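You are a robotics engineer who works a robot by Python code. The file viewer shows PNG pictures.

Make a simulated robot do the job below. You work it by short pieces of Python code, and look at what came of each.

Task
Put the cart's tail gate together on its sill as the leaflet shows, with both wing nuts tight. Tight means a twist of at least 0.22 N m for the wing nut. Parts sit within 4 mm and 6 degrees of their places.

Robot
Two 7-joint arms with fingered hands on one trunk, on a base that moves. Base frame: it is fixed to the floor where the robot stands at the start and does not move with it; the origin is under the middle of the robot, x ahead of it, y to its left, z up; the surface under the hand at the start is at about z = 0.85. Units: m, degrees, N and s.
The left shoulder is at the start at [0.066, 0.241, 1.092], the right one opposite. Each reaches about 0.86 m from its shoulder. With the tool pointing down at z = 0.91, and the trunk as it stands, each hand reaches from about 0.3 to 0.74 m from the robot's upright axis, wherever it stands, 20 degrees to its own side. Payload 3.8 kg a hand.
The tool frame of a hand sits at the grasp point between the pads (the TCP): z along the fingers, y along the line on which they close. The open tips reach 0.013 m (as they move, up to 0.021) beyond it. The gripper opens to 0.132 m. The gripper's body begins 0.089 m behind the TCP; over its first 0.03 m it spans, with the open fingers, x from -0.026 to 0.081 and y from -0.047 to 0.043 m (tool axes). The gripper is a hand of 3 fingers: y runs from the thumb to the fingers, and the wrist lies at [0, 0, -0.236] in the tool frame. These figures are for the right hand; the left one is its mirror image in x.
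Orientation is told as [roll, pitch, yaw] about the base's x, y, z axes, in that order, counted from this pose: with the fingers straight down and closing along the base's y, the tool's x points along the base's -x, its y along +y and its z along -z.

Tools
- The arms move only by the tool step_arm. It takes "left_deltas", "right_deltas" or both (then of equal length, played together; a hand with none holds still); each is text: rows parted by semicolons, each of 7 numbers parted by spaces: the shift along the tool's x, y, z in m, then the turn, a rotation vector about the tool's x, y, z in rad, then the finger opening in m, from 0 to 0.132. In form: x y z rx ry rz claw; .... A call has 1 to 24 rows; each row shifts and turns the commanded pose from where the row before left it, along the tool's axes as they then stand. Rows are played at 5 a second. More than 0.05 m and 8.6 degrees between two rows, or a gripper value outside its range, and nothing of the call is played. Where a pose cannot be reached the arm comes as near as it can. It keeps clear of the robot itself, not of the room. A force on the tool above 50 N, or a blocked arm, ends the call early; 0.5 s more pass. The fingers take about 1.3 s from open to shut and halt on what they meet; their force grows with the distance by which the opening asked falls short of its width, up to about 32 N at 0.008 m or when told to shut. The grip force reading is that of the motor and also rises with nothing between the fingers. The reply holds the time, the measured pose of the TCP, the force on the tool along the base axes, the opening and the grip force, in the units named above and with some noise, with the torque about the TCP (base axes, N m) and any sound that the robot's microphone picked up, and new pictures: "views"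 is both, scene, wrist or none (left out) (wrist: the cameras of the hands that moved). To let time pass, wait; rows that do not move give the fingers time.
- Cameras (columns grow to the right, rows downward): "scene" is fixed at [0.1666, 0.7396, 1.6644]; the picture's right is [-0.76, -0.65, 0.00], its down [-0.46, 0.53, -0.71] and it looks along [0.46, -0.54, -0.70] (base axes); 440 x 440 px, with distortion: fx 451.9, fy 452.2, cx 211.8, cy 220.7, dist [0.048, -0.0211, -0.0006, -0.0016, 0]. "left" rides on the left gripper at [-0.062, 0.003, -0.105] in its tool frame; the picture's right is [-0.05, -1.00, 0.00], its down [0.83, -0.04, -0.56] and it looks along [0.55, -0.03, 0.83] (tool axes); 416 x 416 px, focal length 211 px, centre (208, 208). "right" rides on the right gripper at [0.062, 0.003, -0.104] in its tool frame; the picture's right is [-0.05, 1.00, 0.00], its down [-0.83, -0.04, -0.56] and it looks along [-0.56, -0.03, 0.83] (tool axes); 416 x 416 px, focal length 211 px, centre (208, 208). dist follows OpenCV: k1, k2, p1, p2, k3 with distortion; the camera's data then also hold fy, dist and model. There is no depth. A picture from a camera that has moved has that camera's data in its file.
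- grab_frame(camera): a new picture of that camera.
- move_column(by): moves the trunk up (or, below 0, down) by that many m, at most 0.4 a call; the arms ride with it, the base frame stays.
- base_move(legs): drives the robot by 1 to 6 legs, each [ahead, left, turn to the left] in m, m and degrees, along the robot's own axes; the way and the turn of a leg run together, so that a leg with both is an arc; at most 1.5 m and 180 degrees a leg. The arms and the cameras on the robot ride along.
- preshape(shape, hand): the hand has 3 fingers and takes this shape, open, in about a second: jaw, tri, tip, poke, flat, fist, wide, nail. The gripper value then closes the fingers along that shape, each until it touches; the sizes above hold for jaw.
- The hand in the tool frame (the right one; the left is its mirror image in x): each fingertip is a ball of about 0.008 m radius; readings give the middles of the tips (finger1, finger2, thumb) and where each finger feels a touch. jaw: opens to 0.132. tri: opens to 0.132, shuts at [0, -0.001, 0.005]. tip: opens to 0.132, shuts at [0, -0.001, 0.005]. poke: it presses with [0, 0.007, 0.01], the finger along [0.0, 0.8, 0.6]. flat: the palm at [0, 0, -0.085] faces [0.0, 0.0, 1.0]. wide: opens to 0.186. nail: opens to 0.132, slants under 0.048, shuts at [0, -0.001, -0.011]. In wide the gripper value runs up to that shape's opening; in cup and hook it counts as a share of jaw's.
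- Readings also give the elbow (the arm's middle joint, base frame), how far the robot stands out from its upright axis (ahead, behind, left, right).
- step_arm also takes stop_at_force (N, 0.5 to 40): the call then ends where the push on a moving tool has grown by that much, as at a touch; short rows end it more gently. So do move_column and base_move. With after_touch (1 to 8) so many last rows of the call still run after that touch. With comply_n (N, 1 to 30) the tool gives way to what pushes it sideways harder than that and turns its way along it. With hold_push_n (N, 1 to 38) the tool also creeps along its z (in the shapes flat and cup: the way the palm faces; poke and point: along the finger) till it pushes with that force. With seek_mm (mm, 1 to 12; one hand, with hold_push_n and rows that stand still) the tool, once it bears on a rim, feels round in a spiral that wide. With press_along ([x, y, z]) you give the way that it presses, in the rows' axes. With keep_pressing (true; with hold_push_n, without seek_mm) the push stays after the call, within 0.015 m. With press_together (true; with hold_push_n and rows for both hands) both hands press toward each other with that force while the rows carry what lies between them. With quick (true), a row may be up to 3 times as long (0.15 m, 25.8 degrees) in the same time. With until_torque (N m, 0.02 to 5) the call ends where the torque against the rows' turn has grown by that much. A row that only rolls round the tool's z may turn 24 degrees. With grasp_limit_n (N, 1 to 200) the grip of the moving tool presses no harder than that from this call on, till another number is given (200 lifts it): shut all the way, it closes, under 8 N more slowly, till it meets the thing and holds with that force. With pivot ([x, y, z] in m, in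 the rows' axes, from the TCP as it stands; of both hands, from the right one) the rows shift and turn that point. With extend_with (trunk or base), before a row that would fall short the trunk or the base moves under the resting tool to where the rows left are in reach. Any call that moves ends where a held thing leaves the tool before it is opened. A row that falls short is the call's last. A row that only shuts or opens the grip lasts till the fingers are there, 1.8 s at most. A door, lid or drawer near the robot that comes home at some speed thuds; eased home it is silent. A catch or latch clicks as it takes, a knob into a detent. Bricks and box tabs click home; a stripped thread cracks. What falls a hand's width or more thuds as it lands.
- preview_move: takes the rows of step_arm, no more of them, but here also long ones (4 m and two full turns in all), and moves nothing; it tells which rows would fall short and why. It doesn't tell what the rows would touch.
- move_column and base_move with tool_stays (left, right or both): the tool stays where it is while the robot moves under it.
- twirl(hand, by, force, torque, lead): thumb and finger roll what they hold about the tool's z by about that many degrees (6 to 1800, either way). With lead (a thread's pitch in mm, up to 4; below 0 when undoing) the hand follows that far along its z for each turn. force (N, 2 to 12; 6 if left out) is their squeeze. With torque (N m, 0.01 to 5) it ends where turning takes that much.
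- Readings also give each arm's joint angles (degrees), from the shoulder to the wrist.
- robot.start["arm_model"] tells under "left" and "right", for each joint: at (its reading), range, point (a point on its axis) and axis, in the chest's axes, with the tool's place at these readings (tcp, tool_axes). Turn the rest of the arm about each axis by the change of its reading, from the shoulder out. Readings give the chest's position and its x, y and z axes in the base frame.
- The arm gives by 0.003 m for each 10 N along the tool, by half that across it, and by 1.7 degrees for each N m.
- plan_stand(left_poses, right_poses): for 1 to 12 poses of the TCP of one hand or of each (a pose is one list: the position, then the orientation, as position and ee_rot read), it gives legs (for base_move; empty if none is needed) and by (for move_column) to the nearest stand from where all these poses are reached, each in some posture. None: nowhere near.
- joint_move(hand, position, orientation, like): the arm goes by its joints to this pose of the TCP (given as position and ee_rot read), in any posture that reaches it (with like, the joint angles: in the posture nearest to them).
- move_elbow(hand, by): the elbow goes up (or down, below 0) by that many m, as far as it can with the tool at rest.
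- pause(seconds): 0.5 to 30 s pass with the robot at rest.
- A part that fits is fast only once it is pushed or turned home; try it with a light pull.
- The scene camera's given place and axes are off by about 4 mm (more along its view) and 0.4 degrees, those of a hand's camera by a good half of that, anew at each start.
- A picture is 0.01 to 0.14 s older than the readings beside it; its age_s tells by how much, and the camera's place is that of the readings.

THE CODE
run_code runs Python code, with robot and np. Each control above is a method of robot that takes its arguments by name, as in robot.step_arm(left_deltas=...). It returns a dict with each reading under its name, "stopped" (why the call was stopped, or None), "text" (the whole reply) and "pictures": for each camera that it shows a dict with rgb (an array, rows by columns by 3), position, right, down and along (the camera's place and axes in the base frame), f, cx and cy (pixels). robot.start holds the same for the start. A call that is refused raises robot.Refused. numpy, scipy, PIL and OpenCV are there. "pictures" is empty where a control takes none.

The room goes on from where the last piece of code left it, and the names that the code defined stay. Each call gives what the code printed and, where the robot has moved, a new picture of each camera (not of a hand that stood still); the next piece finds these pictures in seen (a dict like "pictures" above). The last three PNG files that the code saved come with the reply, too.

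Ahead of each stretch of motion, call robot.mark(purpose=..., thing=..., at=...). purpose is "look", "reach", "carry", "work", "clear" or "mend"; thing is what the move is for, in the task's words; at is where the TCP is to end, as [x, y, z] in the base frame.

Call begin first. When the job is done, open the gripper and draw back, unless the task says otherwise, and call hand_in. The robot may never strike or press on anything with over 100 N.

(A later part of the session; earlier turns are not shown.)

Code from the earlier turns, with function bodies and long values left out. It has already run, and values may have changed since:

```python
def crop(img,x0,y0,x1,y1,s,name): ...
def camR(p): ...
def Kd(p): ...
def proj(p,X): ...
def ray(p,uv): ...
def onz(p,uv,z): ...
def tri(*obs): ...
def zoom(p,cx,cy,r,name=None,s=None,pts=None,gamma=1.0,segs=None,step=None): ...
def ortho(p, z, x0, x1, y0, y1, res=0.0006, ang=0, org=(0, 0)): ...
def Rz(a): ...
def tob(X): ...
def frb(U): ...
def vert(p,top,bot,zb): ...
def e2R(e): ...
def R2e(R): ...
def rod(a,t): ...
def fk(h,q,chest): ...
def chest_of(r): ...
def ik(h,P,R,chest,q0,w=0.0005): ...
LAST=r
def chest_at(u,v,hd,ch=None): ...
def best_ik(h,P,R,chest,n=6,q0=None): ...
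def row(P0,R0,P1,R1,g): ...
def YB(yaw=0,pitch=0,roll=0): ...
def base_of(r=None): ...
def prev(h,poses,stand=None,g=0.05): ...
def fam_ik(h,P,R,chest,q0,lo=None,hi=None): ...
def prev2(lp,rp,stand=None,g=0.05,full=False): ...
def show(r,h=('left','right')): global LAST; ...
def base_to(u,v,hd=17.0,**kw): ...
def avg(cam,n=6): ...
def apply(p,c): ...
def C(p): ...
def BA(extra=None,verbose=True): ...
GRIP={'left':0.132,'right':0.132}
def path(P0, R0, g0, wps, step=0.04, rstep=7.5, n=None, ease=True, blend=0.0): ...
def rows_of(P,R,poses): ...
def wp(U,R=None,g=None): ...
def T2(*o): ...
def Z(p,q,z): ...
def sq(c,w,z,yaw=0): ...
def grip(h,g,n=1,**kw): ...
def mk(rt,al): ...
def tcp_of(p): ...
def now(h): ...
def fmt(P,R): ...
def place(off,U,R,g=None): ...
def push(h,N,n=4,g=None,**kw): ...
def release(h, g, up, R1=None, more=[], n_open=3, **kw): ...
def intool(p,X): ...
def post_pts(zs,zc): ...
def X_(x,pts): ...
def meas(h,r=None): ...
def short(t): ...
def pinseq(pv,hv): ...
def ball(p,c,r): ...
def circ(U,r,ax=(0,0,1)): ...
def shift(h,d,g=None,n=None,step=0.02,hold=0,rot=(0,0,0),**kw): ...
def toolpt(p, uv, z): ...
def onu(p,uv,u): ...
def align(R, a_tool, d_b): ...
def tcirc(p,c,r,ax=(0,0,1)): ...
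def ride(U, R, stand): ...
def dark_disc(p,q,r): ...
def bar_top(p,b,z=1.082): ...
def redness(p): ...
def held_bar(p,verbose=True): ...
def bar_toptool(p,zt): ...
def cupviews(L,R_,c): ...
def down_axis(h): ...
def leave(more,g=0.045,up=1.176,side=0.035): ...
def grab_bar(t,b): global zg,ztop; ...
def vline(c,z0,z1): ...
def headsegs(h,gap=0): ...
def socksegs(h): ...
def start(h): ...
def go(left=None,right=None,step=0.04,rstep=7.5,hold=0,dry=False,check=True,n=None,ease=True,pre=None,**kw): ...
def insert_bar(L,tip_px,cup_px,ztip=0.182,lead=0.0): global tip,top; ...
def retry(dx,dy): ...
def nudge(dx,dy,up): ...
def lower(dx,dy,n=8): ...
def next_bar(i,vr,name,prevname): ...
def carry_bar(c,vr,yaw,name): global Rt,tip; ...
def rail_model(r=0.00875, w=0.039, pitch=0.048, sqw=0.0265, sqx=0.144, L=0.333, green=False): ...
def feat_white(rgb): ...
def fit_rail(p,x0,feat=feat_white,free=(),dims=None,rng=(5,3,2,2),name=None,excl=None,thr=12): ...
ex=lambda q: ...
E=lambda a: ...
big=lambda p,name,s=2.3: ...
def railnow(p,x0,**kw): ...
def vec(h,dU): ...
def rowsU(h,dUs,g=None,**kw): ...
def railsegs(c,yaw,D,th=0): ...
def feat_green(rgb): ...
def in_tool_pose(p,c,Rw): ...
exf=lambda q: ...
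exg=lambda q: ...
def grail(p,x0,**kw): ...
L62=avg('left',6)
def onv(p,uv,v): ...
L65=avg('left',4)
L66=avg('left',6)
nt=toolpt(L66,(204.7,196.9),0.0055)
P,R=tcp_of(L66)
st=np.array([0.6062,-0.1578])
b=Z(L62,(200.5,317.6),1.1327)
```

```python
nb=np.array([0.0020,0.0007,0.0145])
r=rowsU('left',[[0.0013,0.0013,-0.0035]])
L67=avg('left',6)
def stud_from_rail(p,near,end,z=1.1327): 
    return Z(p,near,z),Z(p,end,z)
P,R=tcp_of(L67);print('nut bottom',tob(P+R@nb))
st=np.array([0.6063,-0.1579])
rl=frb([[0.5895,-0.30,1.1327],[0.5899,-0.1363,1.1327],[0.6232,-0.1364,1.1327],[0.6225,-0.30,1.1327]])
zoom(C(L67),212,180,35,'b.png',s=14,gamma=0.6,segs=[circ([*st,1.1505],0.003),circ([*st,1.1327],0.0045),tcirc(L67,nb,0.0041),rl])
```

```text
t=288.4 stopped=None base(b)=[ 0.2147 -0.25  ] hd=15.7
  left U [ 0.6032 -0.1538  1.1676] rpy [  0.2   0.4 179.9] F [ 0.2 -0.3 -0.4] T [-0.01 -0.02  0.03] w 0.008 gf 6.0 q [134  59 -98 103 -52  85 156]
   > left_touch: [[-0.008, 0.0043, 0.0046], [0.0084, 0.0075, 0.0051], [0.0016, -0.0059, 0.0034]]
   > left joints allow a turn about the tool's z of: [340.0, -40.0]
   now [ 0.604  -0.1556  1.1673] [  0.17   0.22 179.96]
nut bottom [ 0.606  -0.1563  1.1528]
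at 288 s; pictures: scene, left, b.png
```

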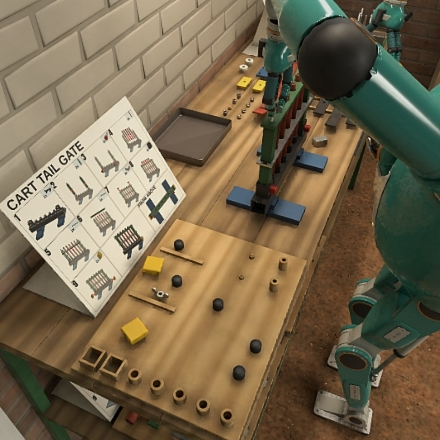

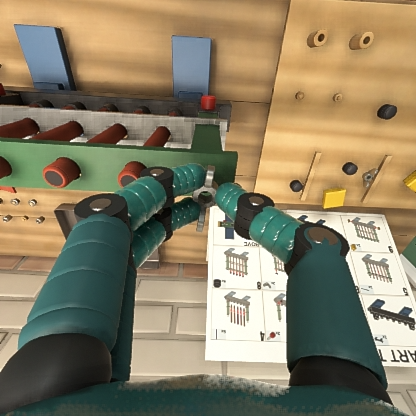

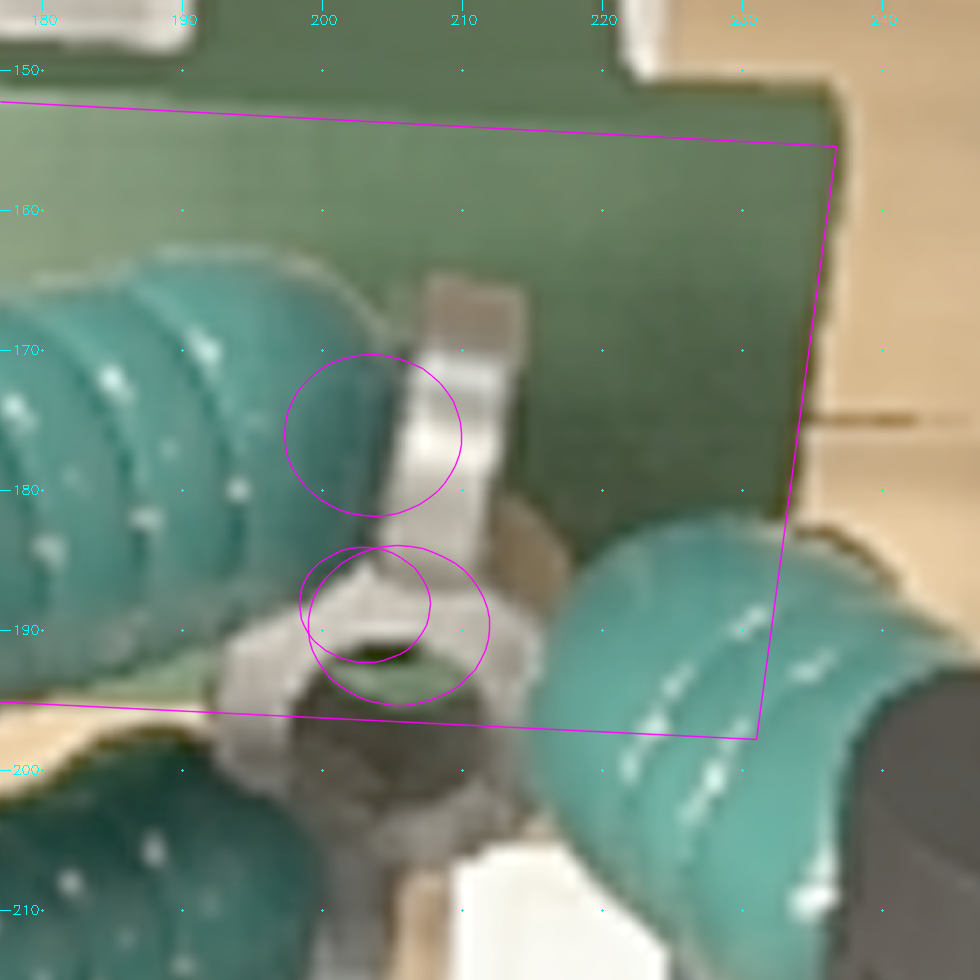

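```python
robot.mark(purpose="work",thing="wing nut",at=[float(a) for a in frb([0.604,-0.157,1.147])])
r=rowsU('left',[[-0.0001,-0.0009,-0.0005],[0,0,0],[0,0,0],[0,0,0],[0,0,0]],hold_push_n=2.5)
L68=avg('left',6);S68=avg('scene',6)
P,R=tcp_of(L68);print('nut bottom',tob(P+R@nb))
zoom(C(L68),212,185,35,'b.png',s=14,gamma=0.6,segs=[circ([*st,1.1505],0.003),tcirc(L68,nb,0.0041),rl])
```

```text
t=289.8 stopped=None base(b)=[ 0.2147 -0.25  ] hd=15.7
  left U [ 0.6044 -0.1543  1.1625] rpy [  0.1   0.4 179.8] F [0.5 0.2 0.3] T [-0.01  0.02 -0.03] w 0.008 gf 5.9 q [134  59 -98 103 -52  84 156]
   > left_mean force: [0.35, -0.08, 0.02]
   > left_touch: [[-0.0077, 0.0048, 0.0045], [0.0077, 0.0063, 0.0054], [0.0023, -0.0059, 0.0049]]
   > right_mean force: [-0.35, -0.05, 0.22]
   > left joints allow a turn about the tool's z of: [340.0, -40.0]
   now [ 0.6043 -0.1564  1.1619] [  0.17   0.3  179.94]
nut bottom [ 0.6064 -0.1571  1.1474]
at 290 s; pictures: scene, left, b.png
```

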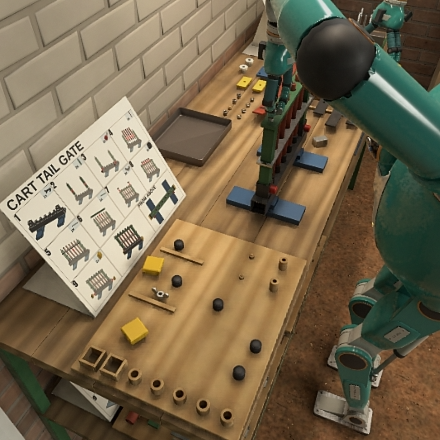

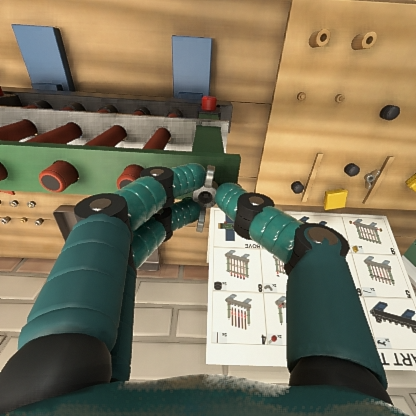

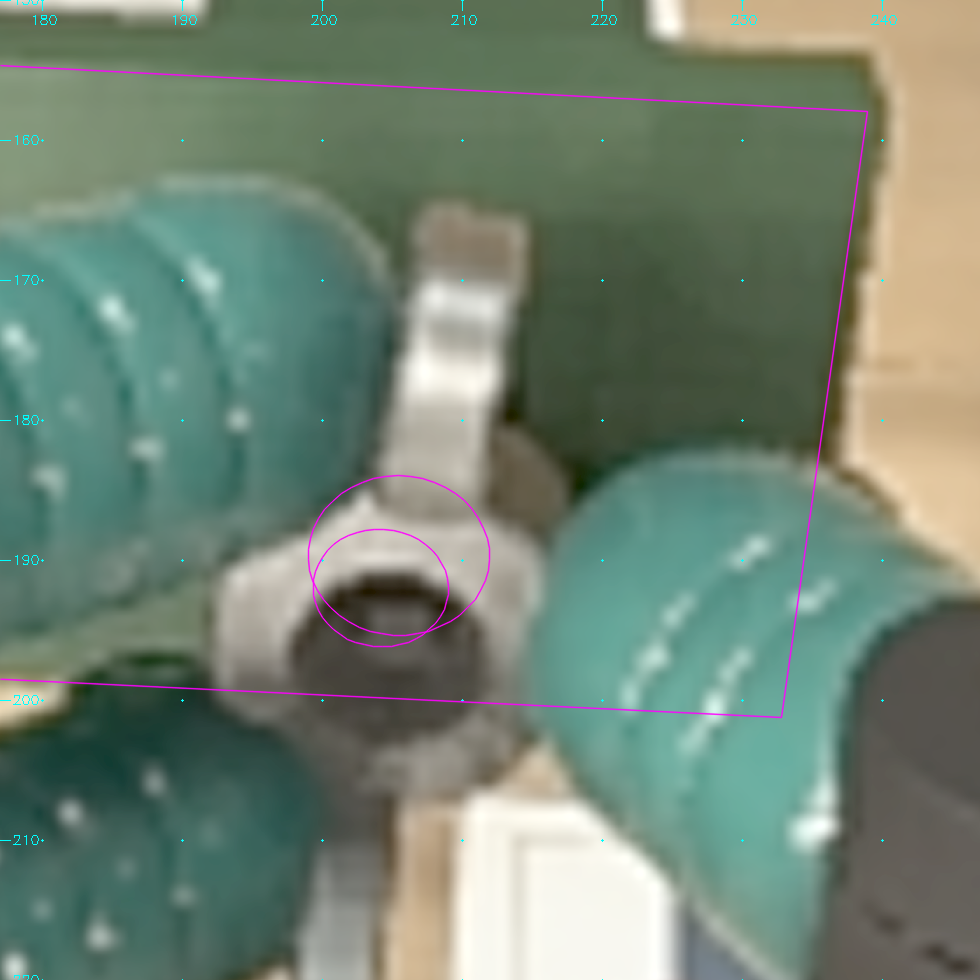

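```python
r=push('left',2.5,n=6)
L68=avg('left',6)
P,R=tcp_of(L68);print('nut bottom',tob(P+R@nb))
zoom(C(L68),212,185,35,'b.png',s=14,gamma=0.6,segs=[circ([*st,1.1505],0.003),tcirc(L68,nb,0.0041),rl])
```

```text
t=291.3 stopped=None base(b)=[ 0.2147 -0.25  ] hd=15.7
  left U [ 0.6036 -0.1548  1.1556] rpy [  0.2   0.3 179.8] F [1.1 0.9 0.7] T [-0.   -0.04 -0.03] w 0.0089 gf 6.3 q [133  59 -98 104 -53  83 156]
   > left_mean force: [0.49, 0.1, -0.09]
   > left_touch: [[-0.0079, 0.0054, 0.004], [0.0082, 0.0059, 0.0055], [0.0027, -0.0052, 0.0037]]
   > right_mean force: [0.03, -0.03, -0.14]
   > left joints allow a turn about the tool's z of: [340.0, -40.0]
   now [ 0.6027 -0.1565  1.156 ] [  0.14   0.19 179.92]
nut bottom [ 0.6047 -0.1573  1.1415]
at 291 s; pictures: scene, left, b.png
```

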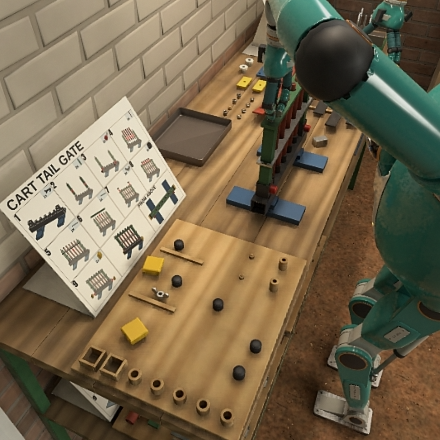

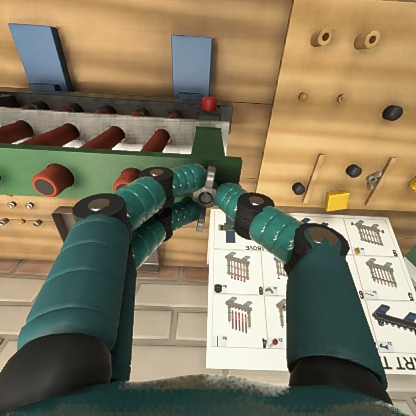

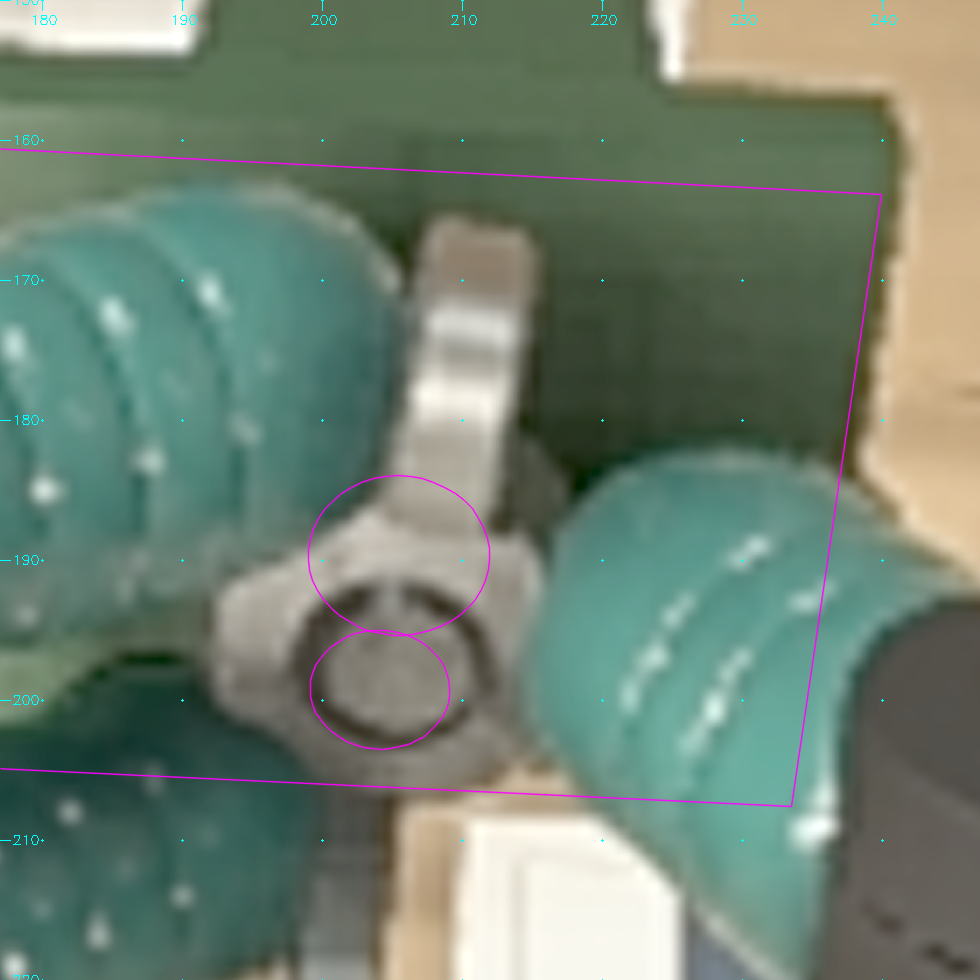

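```python
r=push('left',3,n=6)
L68=avg('left',6)
P,R=tcp_of(L68);print('nut bottom',tob(P+R@nb))
zoom(C(L68),212,185,35,'b.png',s=14,gamma=0.6,segs=[circ([*st,1.1505],0.003),tcirc(L68,nb,0.0041),rl])
```

```text
t=292.9 stopped=None base(b)=[ 0.2147 -0.25  ] hd=15.7
  left U [ 0.6029 -0.1547  1.1524] rpy [  0.2   0.4 179.8] F [0.8 1.2 3.2] T [0.02 0.01 0.01] w 0.0085 gf 5.4 q [133  59 -98 104 -53  83 156]
   > left_mean force: [0.78, 0.16, 1.31]
   > left_touch: [[-0.0073, 0.0043, 0.0052], [0.0084, 0.0069, 0.0049], [0.002, -0.0057, 0.0029]]
   > right_mean force: [0.02, -0.04, -0.19]
   > left joints allow a turn about the tool's z of: [340.0, -40.0]
   now [ 0.6043 -0.1556  1.1526] [  0.19   0.13 179.91]
nut bottom [ 0.6063 -0.1564  1.1381]
at 293 s; pictures: scene, left, b.png
```

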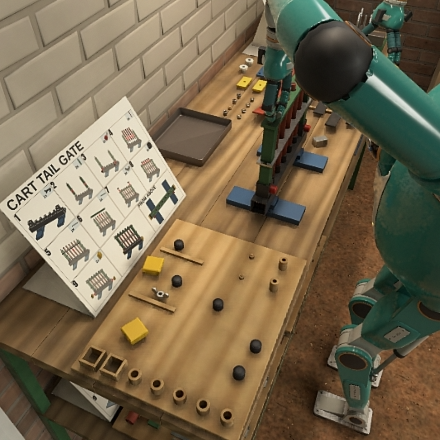

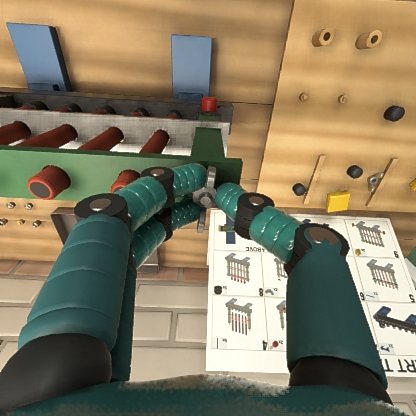

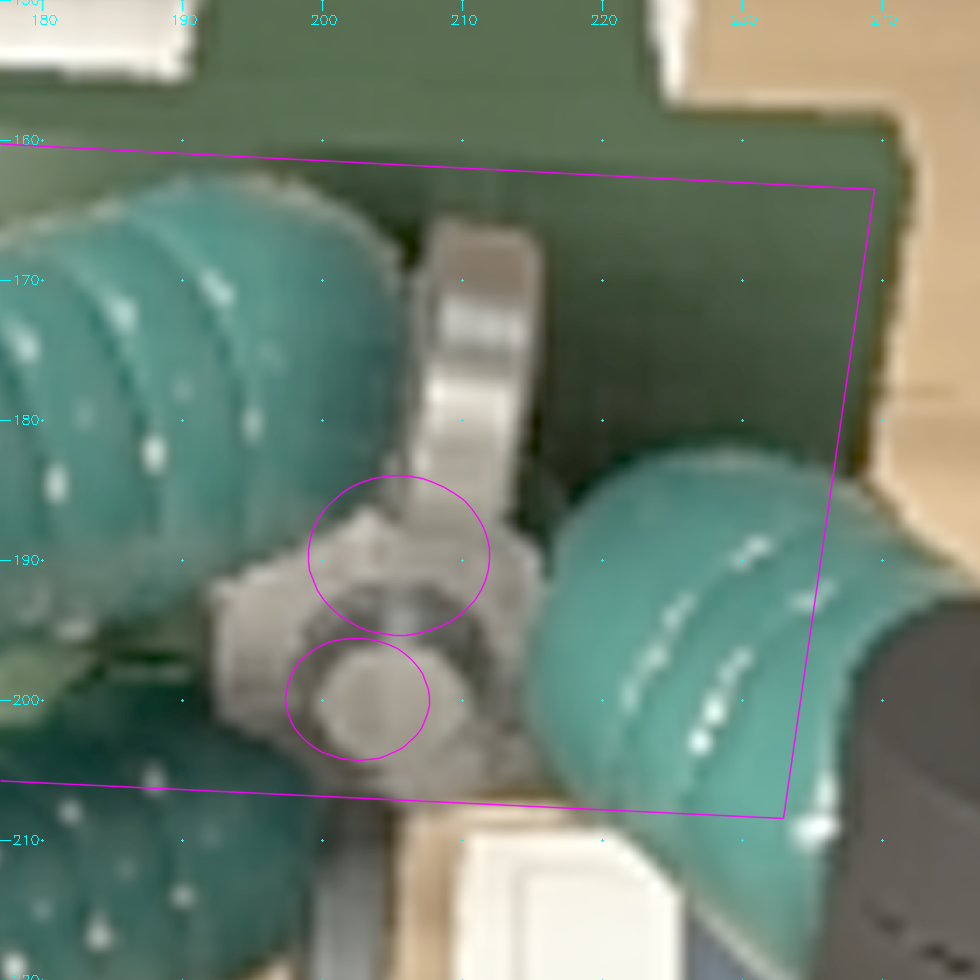

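```python
def roll(h,deg,g,per=21.0,dz=0.0,**kw):
    n=int(np.ceil(abs(deg)/per));rows=['0 0 %.5f 0 0 %.5f %.4f'%(dz/n,np.radians(deg)/n,g)]*n
    r=robot.step_arm(**{h+'_deltas':'; '.join(rows)},**kw);GRIP[h]=g;show(r,h);print('   now',fmt(*now(h)));return r
try:
    r=roll('left',320,0.0,per=20,pivot=[0.0014,0.0012,0.0],hold_push_n=2,until_torque=0.12)
except robot.Refused as e:
    print('refused',e)
L69=avg('left',6);S69=avg('scene',6)
zoom(L69,208,190,45,'b.png',s=11,gamma=0.6);zoom(S69,275,112,25,'c.png',s=18,gamma=0.7)
```

```text
t=296.8 stopped=None base(b)=[ 0.2147 -0.25  ] hd=15.7
  left U [ 0.6043 -0.1566  1.1516] rpy [   0.5   -0.2 -139.9] F [0.1 0.5 2.5] T [ 0.   -0.02  0.04] w 0.0069 gf 6.3 q [  98   50  -49  104  -74  113 -148]
   > left_touch: [[-0.0097, 0.005, 0.0048], [0.0075, 0.0073, 0.0055], [0.0001, -0.006, 0.0044]]
   > left joints allow a turn about the tool's z of: [20.0, -360.0]
   now [ 0.603  -0.1581  1.1509] [   0.38   -0.18 -139.73]
at 297 s; pictures: scene, left, b.png, c.png
```

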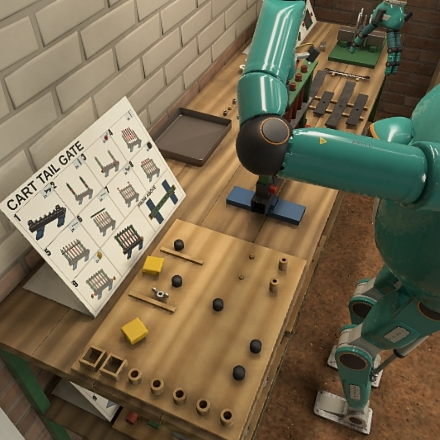

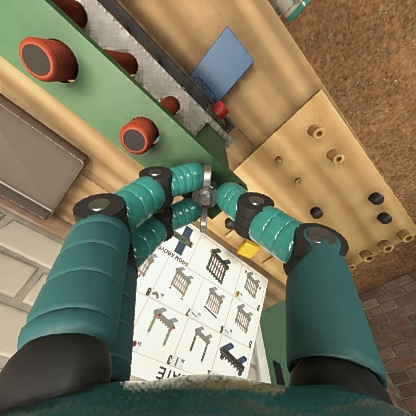

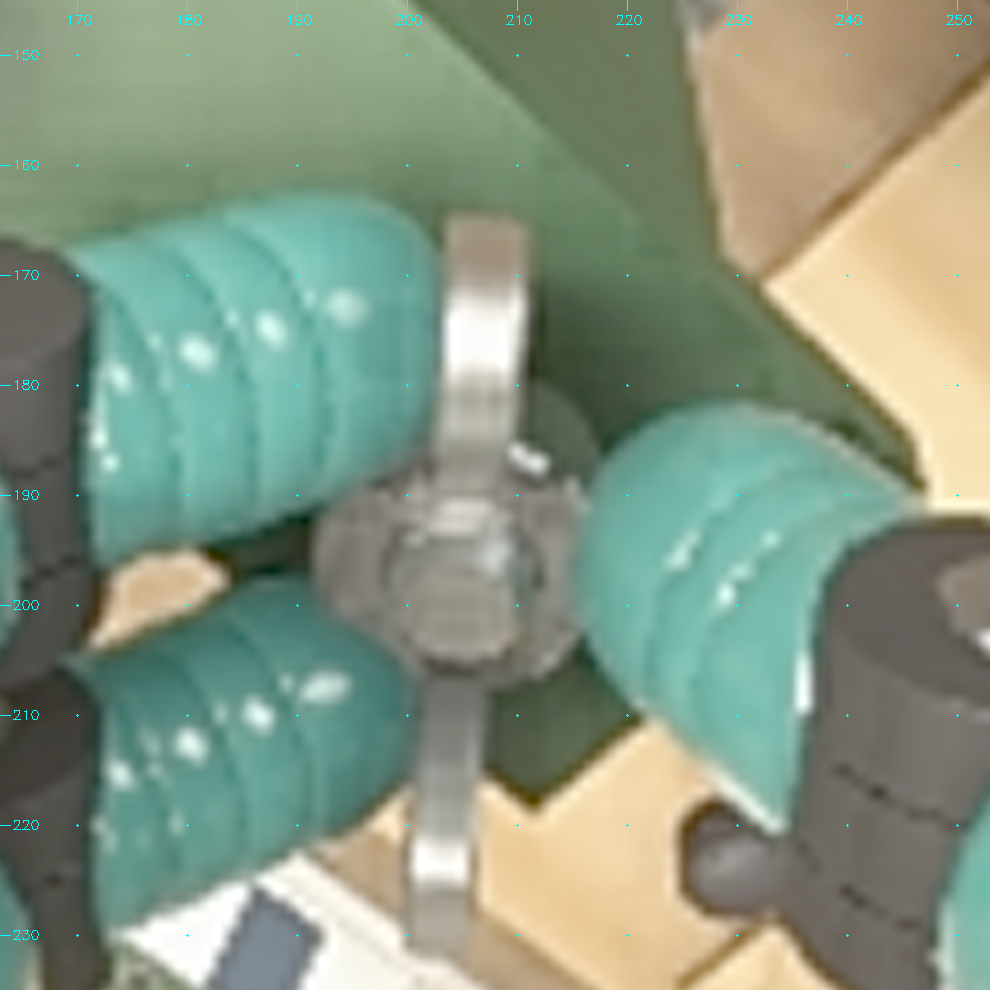

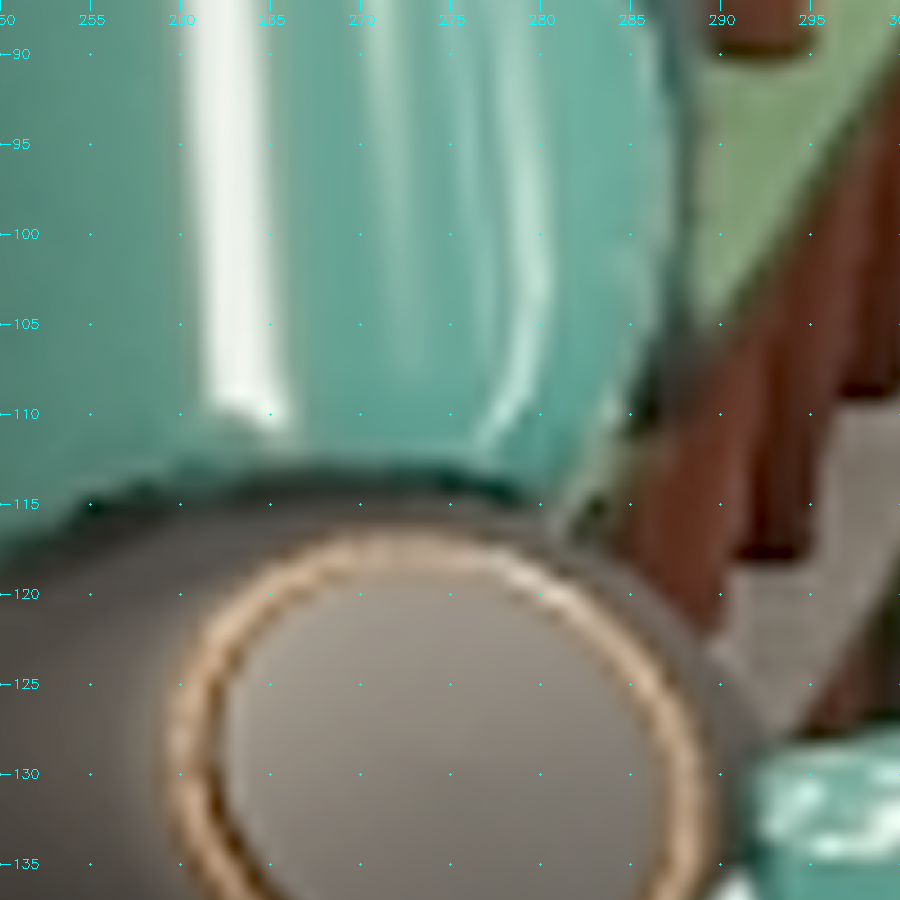

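```python
A=toolpt(L69,(205.0,197.0),0.0055)+[-0.0005,0.0008,0];print(A)
P,R=tcp_of(L69);axisL=tob(P+R@A);print(axisL)
rad=0.0185
def orbit_rows(ph0,ph1,per,g=0.132,rad=0.0185,dz=0.0):
    n=int(np.ceil((ph1-ph0)/per-1e-6));ph=np.radians(np.linspace(ph0,ph1,n+1));xy=rad*np.c_[np.cos(ph),np.sin(ph)]
    return ['%.5f %.5f %.5f 0 0 0 %.4f'%(*d,dz/n,g) for d in np.diff(xy,axis=0)]
tot=np.array([A[0],A[1]-rad+0.075])
rows=[]
gs=[0.03,0.052,0.074,0.096,0.118,0.132,0.132];fr=[0,0.14,0.17,0.17,0.18,0.18,0.16];dzs=[-0.002,-0.001,0,0,0.001,0.001,0.0015]
for g,f,dz in zip(gs,fr,dzs): rows.append('%.5f %.5f %.5f 0 0 0 %.4f'%(*(tot*f),dz,g))
print(robot.preview_move(left_deltas='; '.join(rows+orbit_rows(270,780,30)))['text'][:200])
r=robot.step_arm(left_deltas='; '.join(rows));GRIP['left']=0.132;show(r,'left');print(r['left_fingertips'])
L70=avg('left',6);P,R=tcp_of(L70);print(fmt(P,R),intool(L70,axisL))
big(L70,'a.png');zoom(L70,305,195,40,'b.png',s=12,gamma=0.6)
```

```text
[0.0015 0.0017 0.0055]
[ 0.6052 -0.1585  1.1454]
every row is in reach
left fingertips at the last pose, as now bent (base frame): [[0.708, -0.03, 1.146], [0.722, -0.011, 1.146], [0.695, -0.008, 1.147]]
t=298.7 stopped=None base(b)=[ 0.2149 -0.2501] hd=15.7
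  left U [ 0.6441 -0.1999  1.1506] rpy [   0.1   -0.3 -139.5] F [ 0.5 -0.1 -0.3] T [ 0.03 -0.01 -0.01] w 0.1301 gf 0.0 q [ 108   45  -65   91  -72  104 -156]
   > left joints allow a turn about the tool's z of: [20.0, -360.0]
[[-0.0123, 0.0712, 0.0054], [0.012, 0.0713, 0.006], [0.0011, -0.0838, -0.0009]]
[ 0.6436 -0.2017  1.151 ] [   0.39   -0.15 -139.64] [-0.0013 -0.0578  0.0052]
at 299 s; pictures: scene, left, a.png, b.png
```

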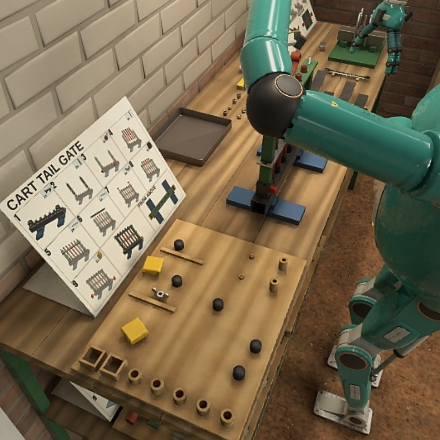

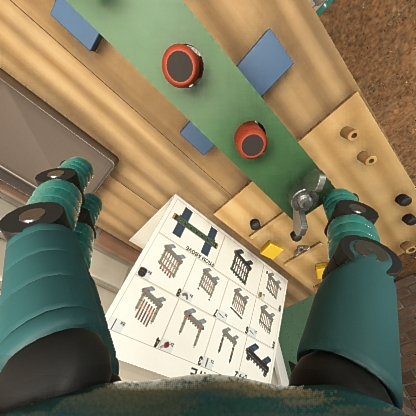

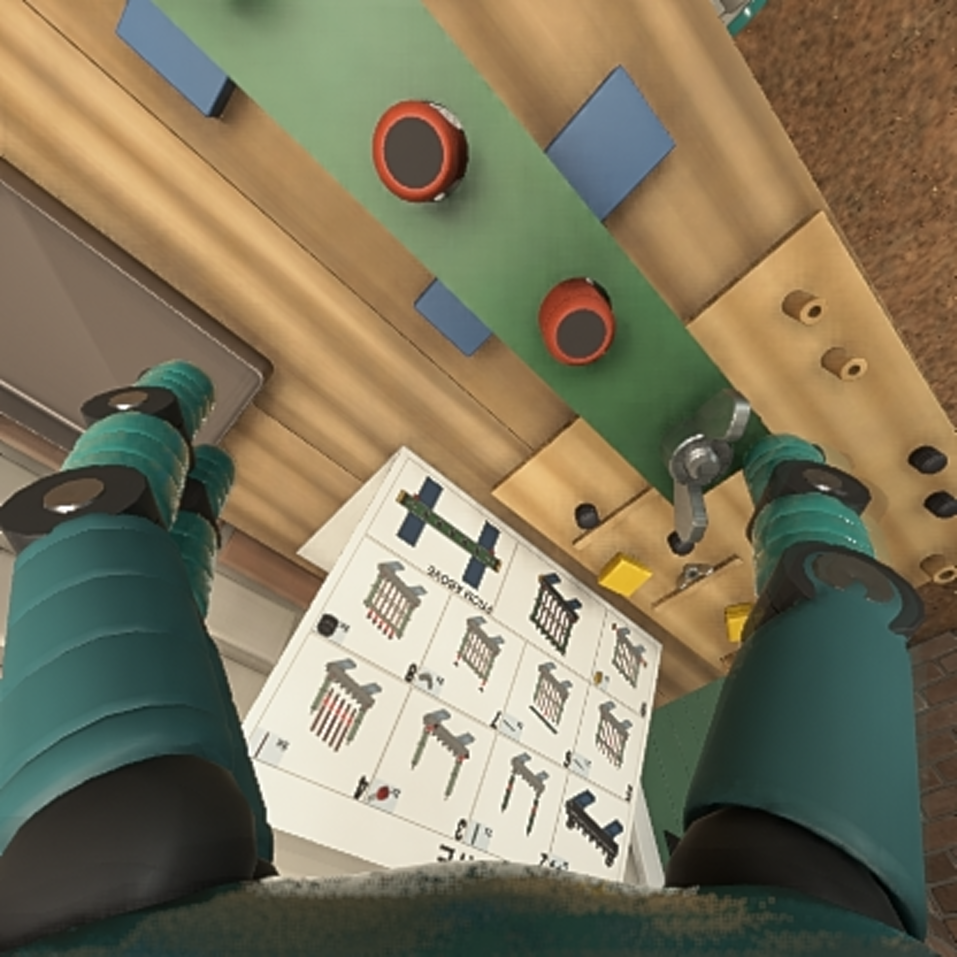

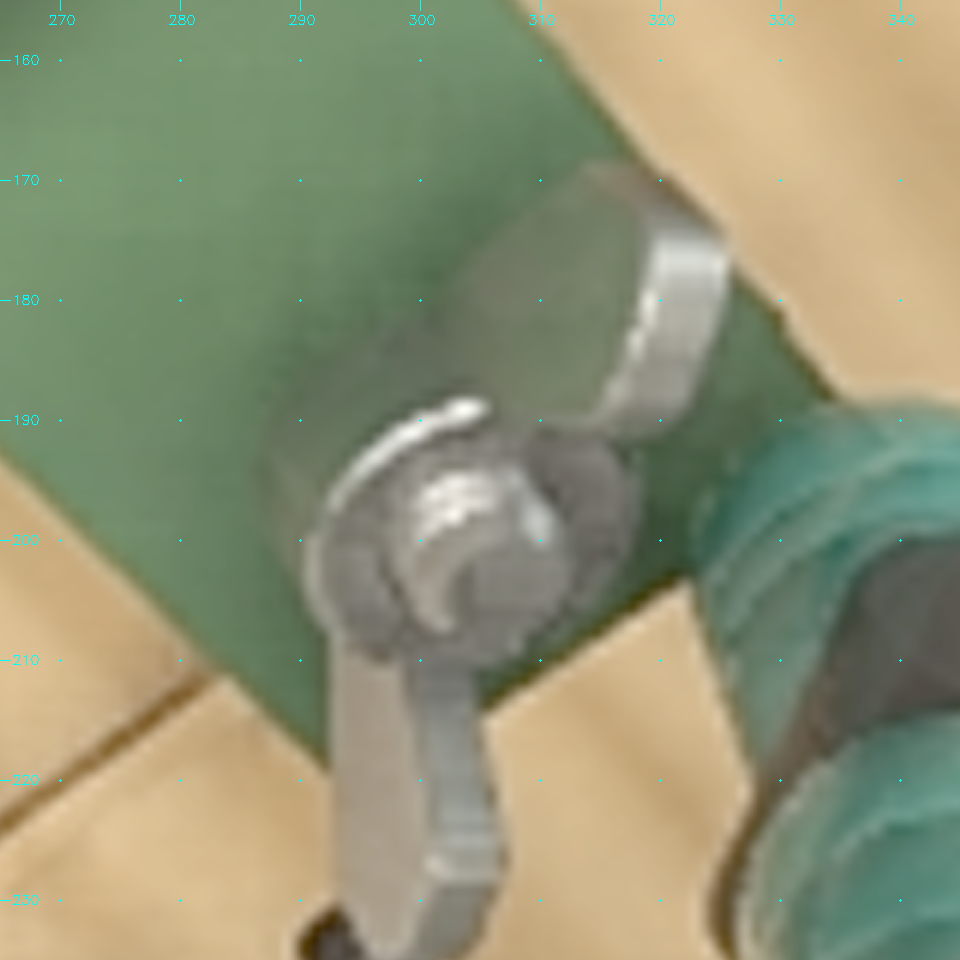

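```python
A=toolpt(L70,(304.3,199.3),0.0055)+[-0.0005,0.0008,0];print(A)
cor=A[:2]-np.array([0,-0.075+rad]);print(cor)
rows=['%.5f %.5f 0.001 0 0 0 0.132'%tuple(cor)]+orbit_rows(270,780,30,dz=0.0005)
r=robot.step_arm(left_deltas='; '.join(rows));show(r,'left');print(r['left_fingertips'])
L71=avg('left',6);P,R=tcp_of(L71);print(fmt(P,R),intool(L71,axisL))
q=proj(C(L71),frb(axisL))[0];print(q)
big(L71,'a.png');zoom(L71,round(q[0]),round(q[1]),40,'b.png',s=12,gamma=0.6)
```

```text
[-0.0001 -0.058   0.0055]
[-0.0001 -0.0015]
t=303.0 stopped=None base(b)=[ 0.2147 -0.2499] hd=15.8
  left U [ 0.6708 -0.214   1.1526] rpy [  -0.2    0.  -140.4] F [1.5 7.5 2.9] T [ 0.21  0.15 -0.47] w 0.1319 gf 0.1 q [ 109   40  -65   82  -75  105 -161]
   > left_touch: [-, -, [-0.005, -0.077, 0.0041]]
   > left joints allow a turn about the tool's z of: [10.0, -360.0]
[[-0.012, 0.0739, 0.0049], [0.012, 0.0743, 0.0049], [-0.0001, -0.0804, 0.0019]]
[ 0.6712 -0.2185  1.1511] [  -0.05   -0.1  -140.3 ] [-0.0124 -0.0883  0.0058]
[361.7254 182.2035]
at 304 s; pictures: scene, left, a.png, b.png
```

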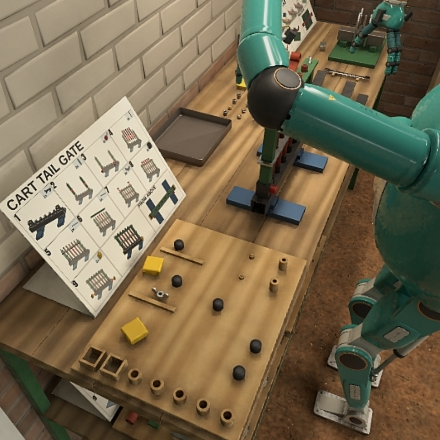

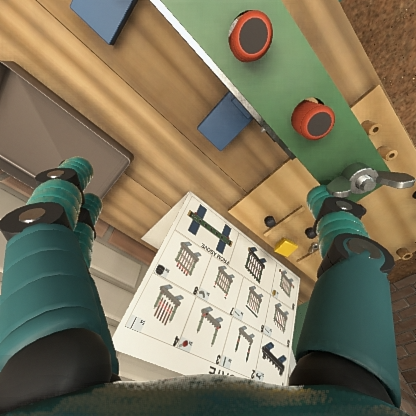

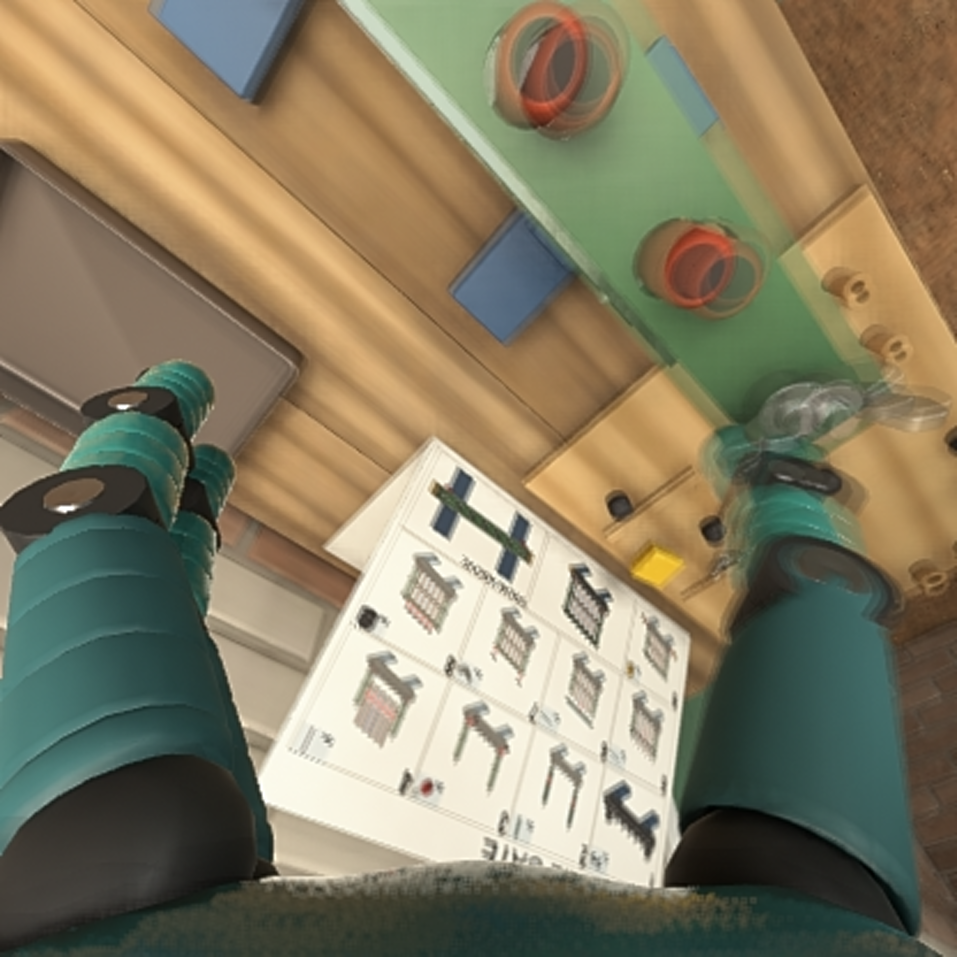

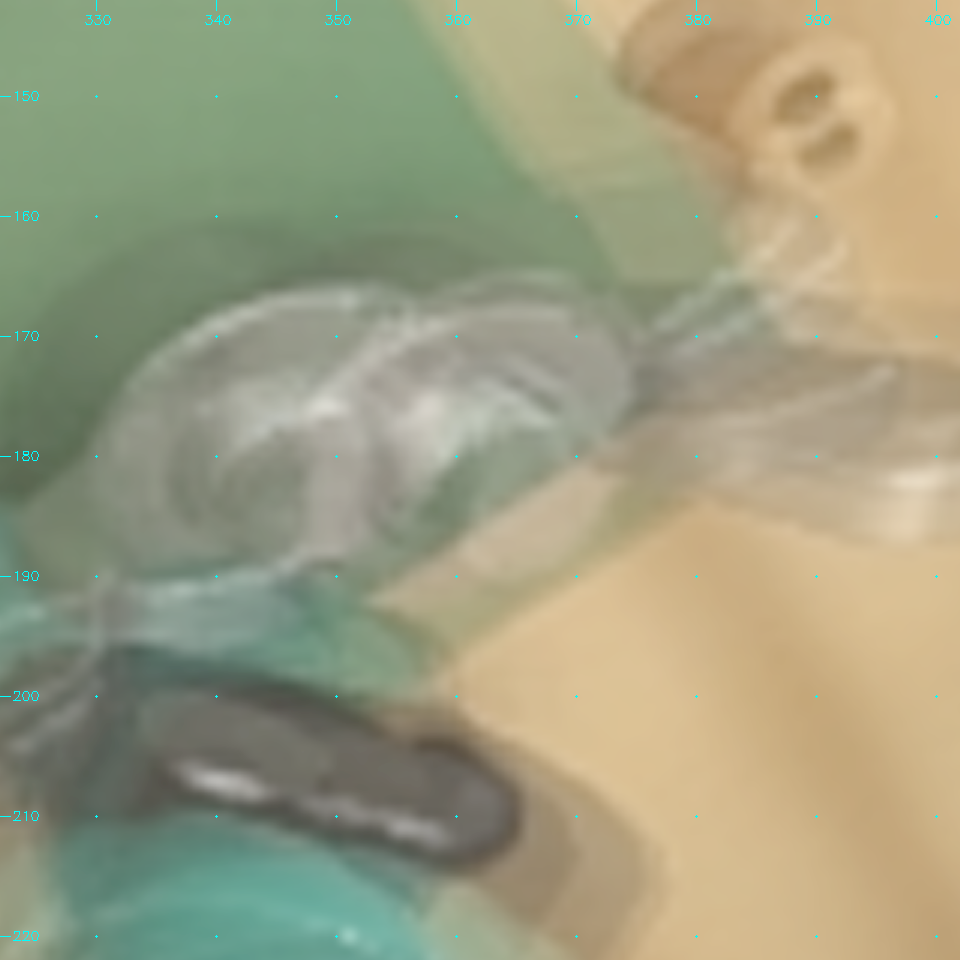

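```python
L72=avg('left',6);S72=avg('scene',6);R72=avg('right',4);P,R=tcp_of(L72);print(fmt(P,R),intool(L72,axisL))
print(LAST['text'])
big(L72,'a.png');zoom(L72,360,185,50,'b.png',s=10,gamma=0.6);big(R72,'c.png')
```

```text
[ 0.6707 -0.2199  1.1502] [   0.32   -0.16 -139.88] [-0.0105 -0.0892  0.0044]
time_s: 303.0
left_position: [0.7041, -0.0085, 1.1526]
left_ee_rot: [-0.2, 0.0, -123.4]
left_ft_force: [-0.8, 7.6, 2.9]
left_ft_torque: [0.16, 0.21, -0.47]
left_gripper_width: 0.1319
left_grip_force: 0.1
left_shape: jaw
left_fingertips: [[-0.012, 0.0739, 0.0049], [0.012, 0.0743, 0.0049], [-0.0001, -0.0804, 0.0019]]
left_touch: [-, -, [-0.005, -0.077, 0.0041]]
left_joint angles: [108.9, 40.0, -64.9, 81.5, -74.8, 105.4, -160.9]
left_elbow: [0.5079, 0.1985, 1.3047]
right_position: [0.6451, -0.4892, 1.0775]
right_ee_rot: [-0.5, -10.7, 72.6]
right_ft_force: [-0.3, -0.4, 0.1]
right_ft_torque: [-0.02, 0.03, 0.02]
right_gripper_width: 0.1293
right_grip_force: 0.0
right_shape: jaw
right_fingertips: [[0.0117, 0.0745, 0.005], [-0.0119, 0.0739, 0.0044], [0.0005, -0.0751, 0.0036]]
right_joint angles: [-12.8, 88.5, 45.6, 125.3, 109.3, -101.4, -111.7]
right_elbow: [0.4291, -0.7215, 1.1941]
left joints allow a turn about the tool's z of: [10.0, -360.0]
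trunk travel left (down, up): [-0.48, 0.001]
robot x, y, heading: [0.2784, -0.1762, 15.8]
stands out: [0.527, 0.28, 0.368, 0.631]
chest position: [0.2592, -0.1808, 1.183]
chest axes: [[0.955, 0.2694, -0.1245], [-0.2716, 0.9624, -0.0011], [0.1195, 0.0348, 0.9922]]
at 304 s; pictures: a.png, b.png, c.png
```

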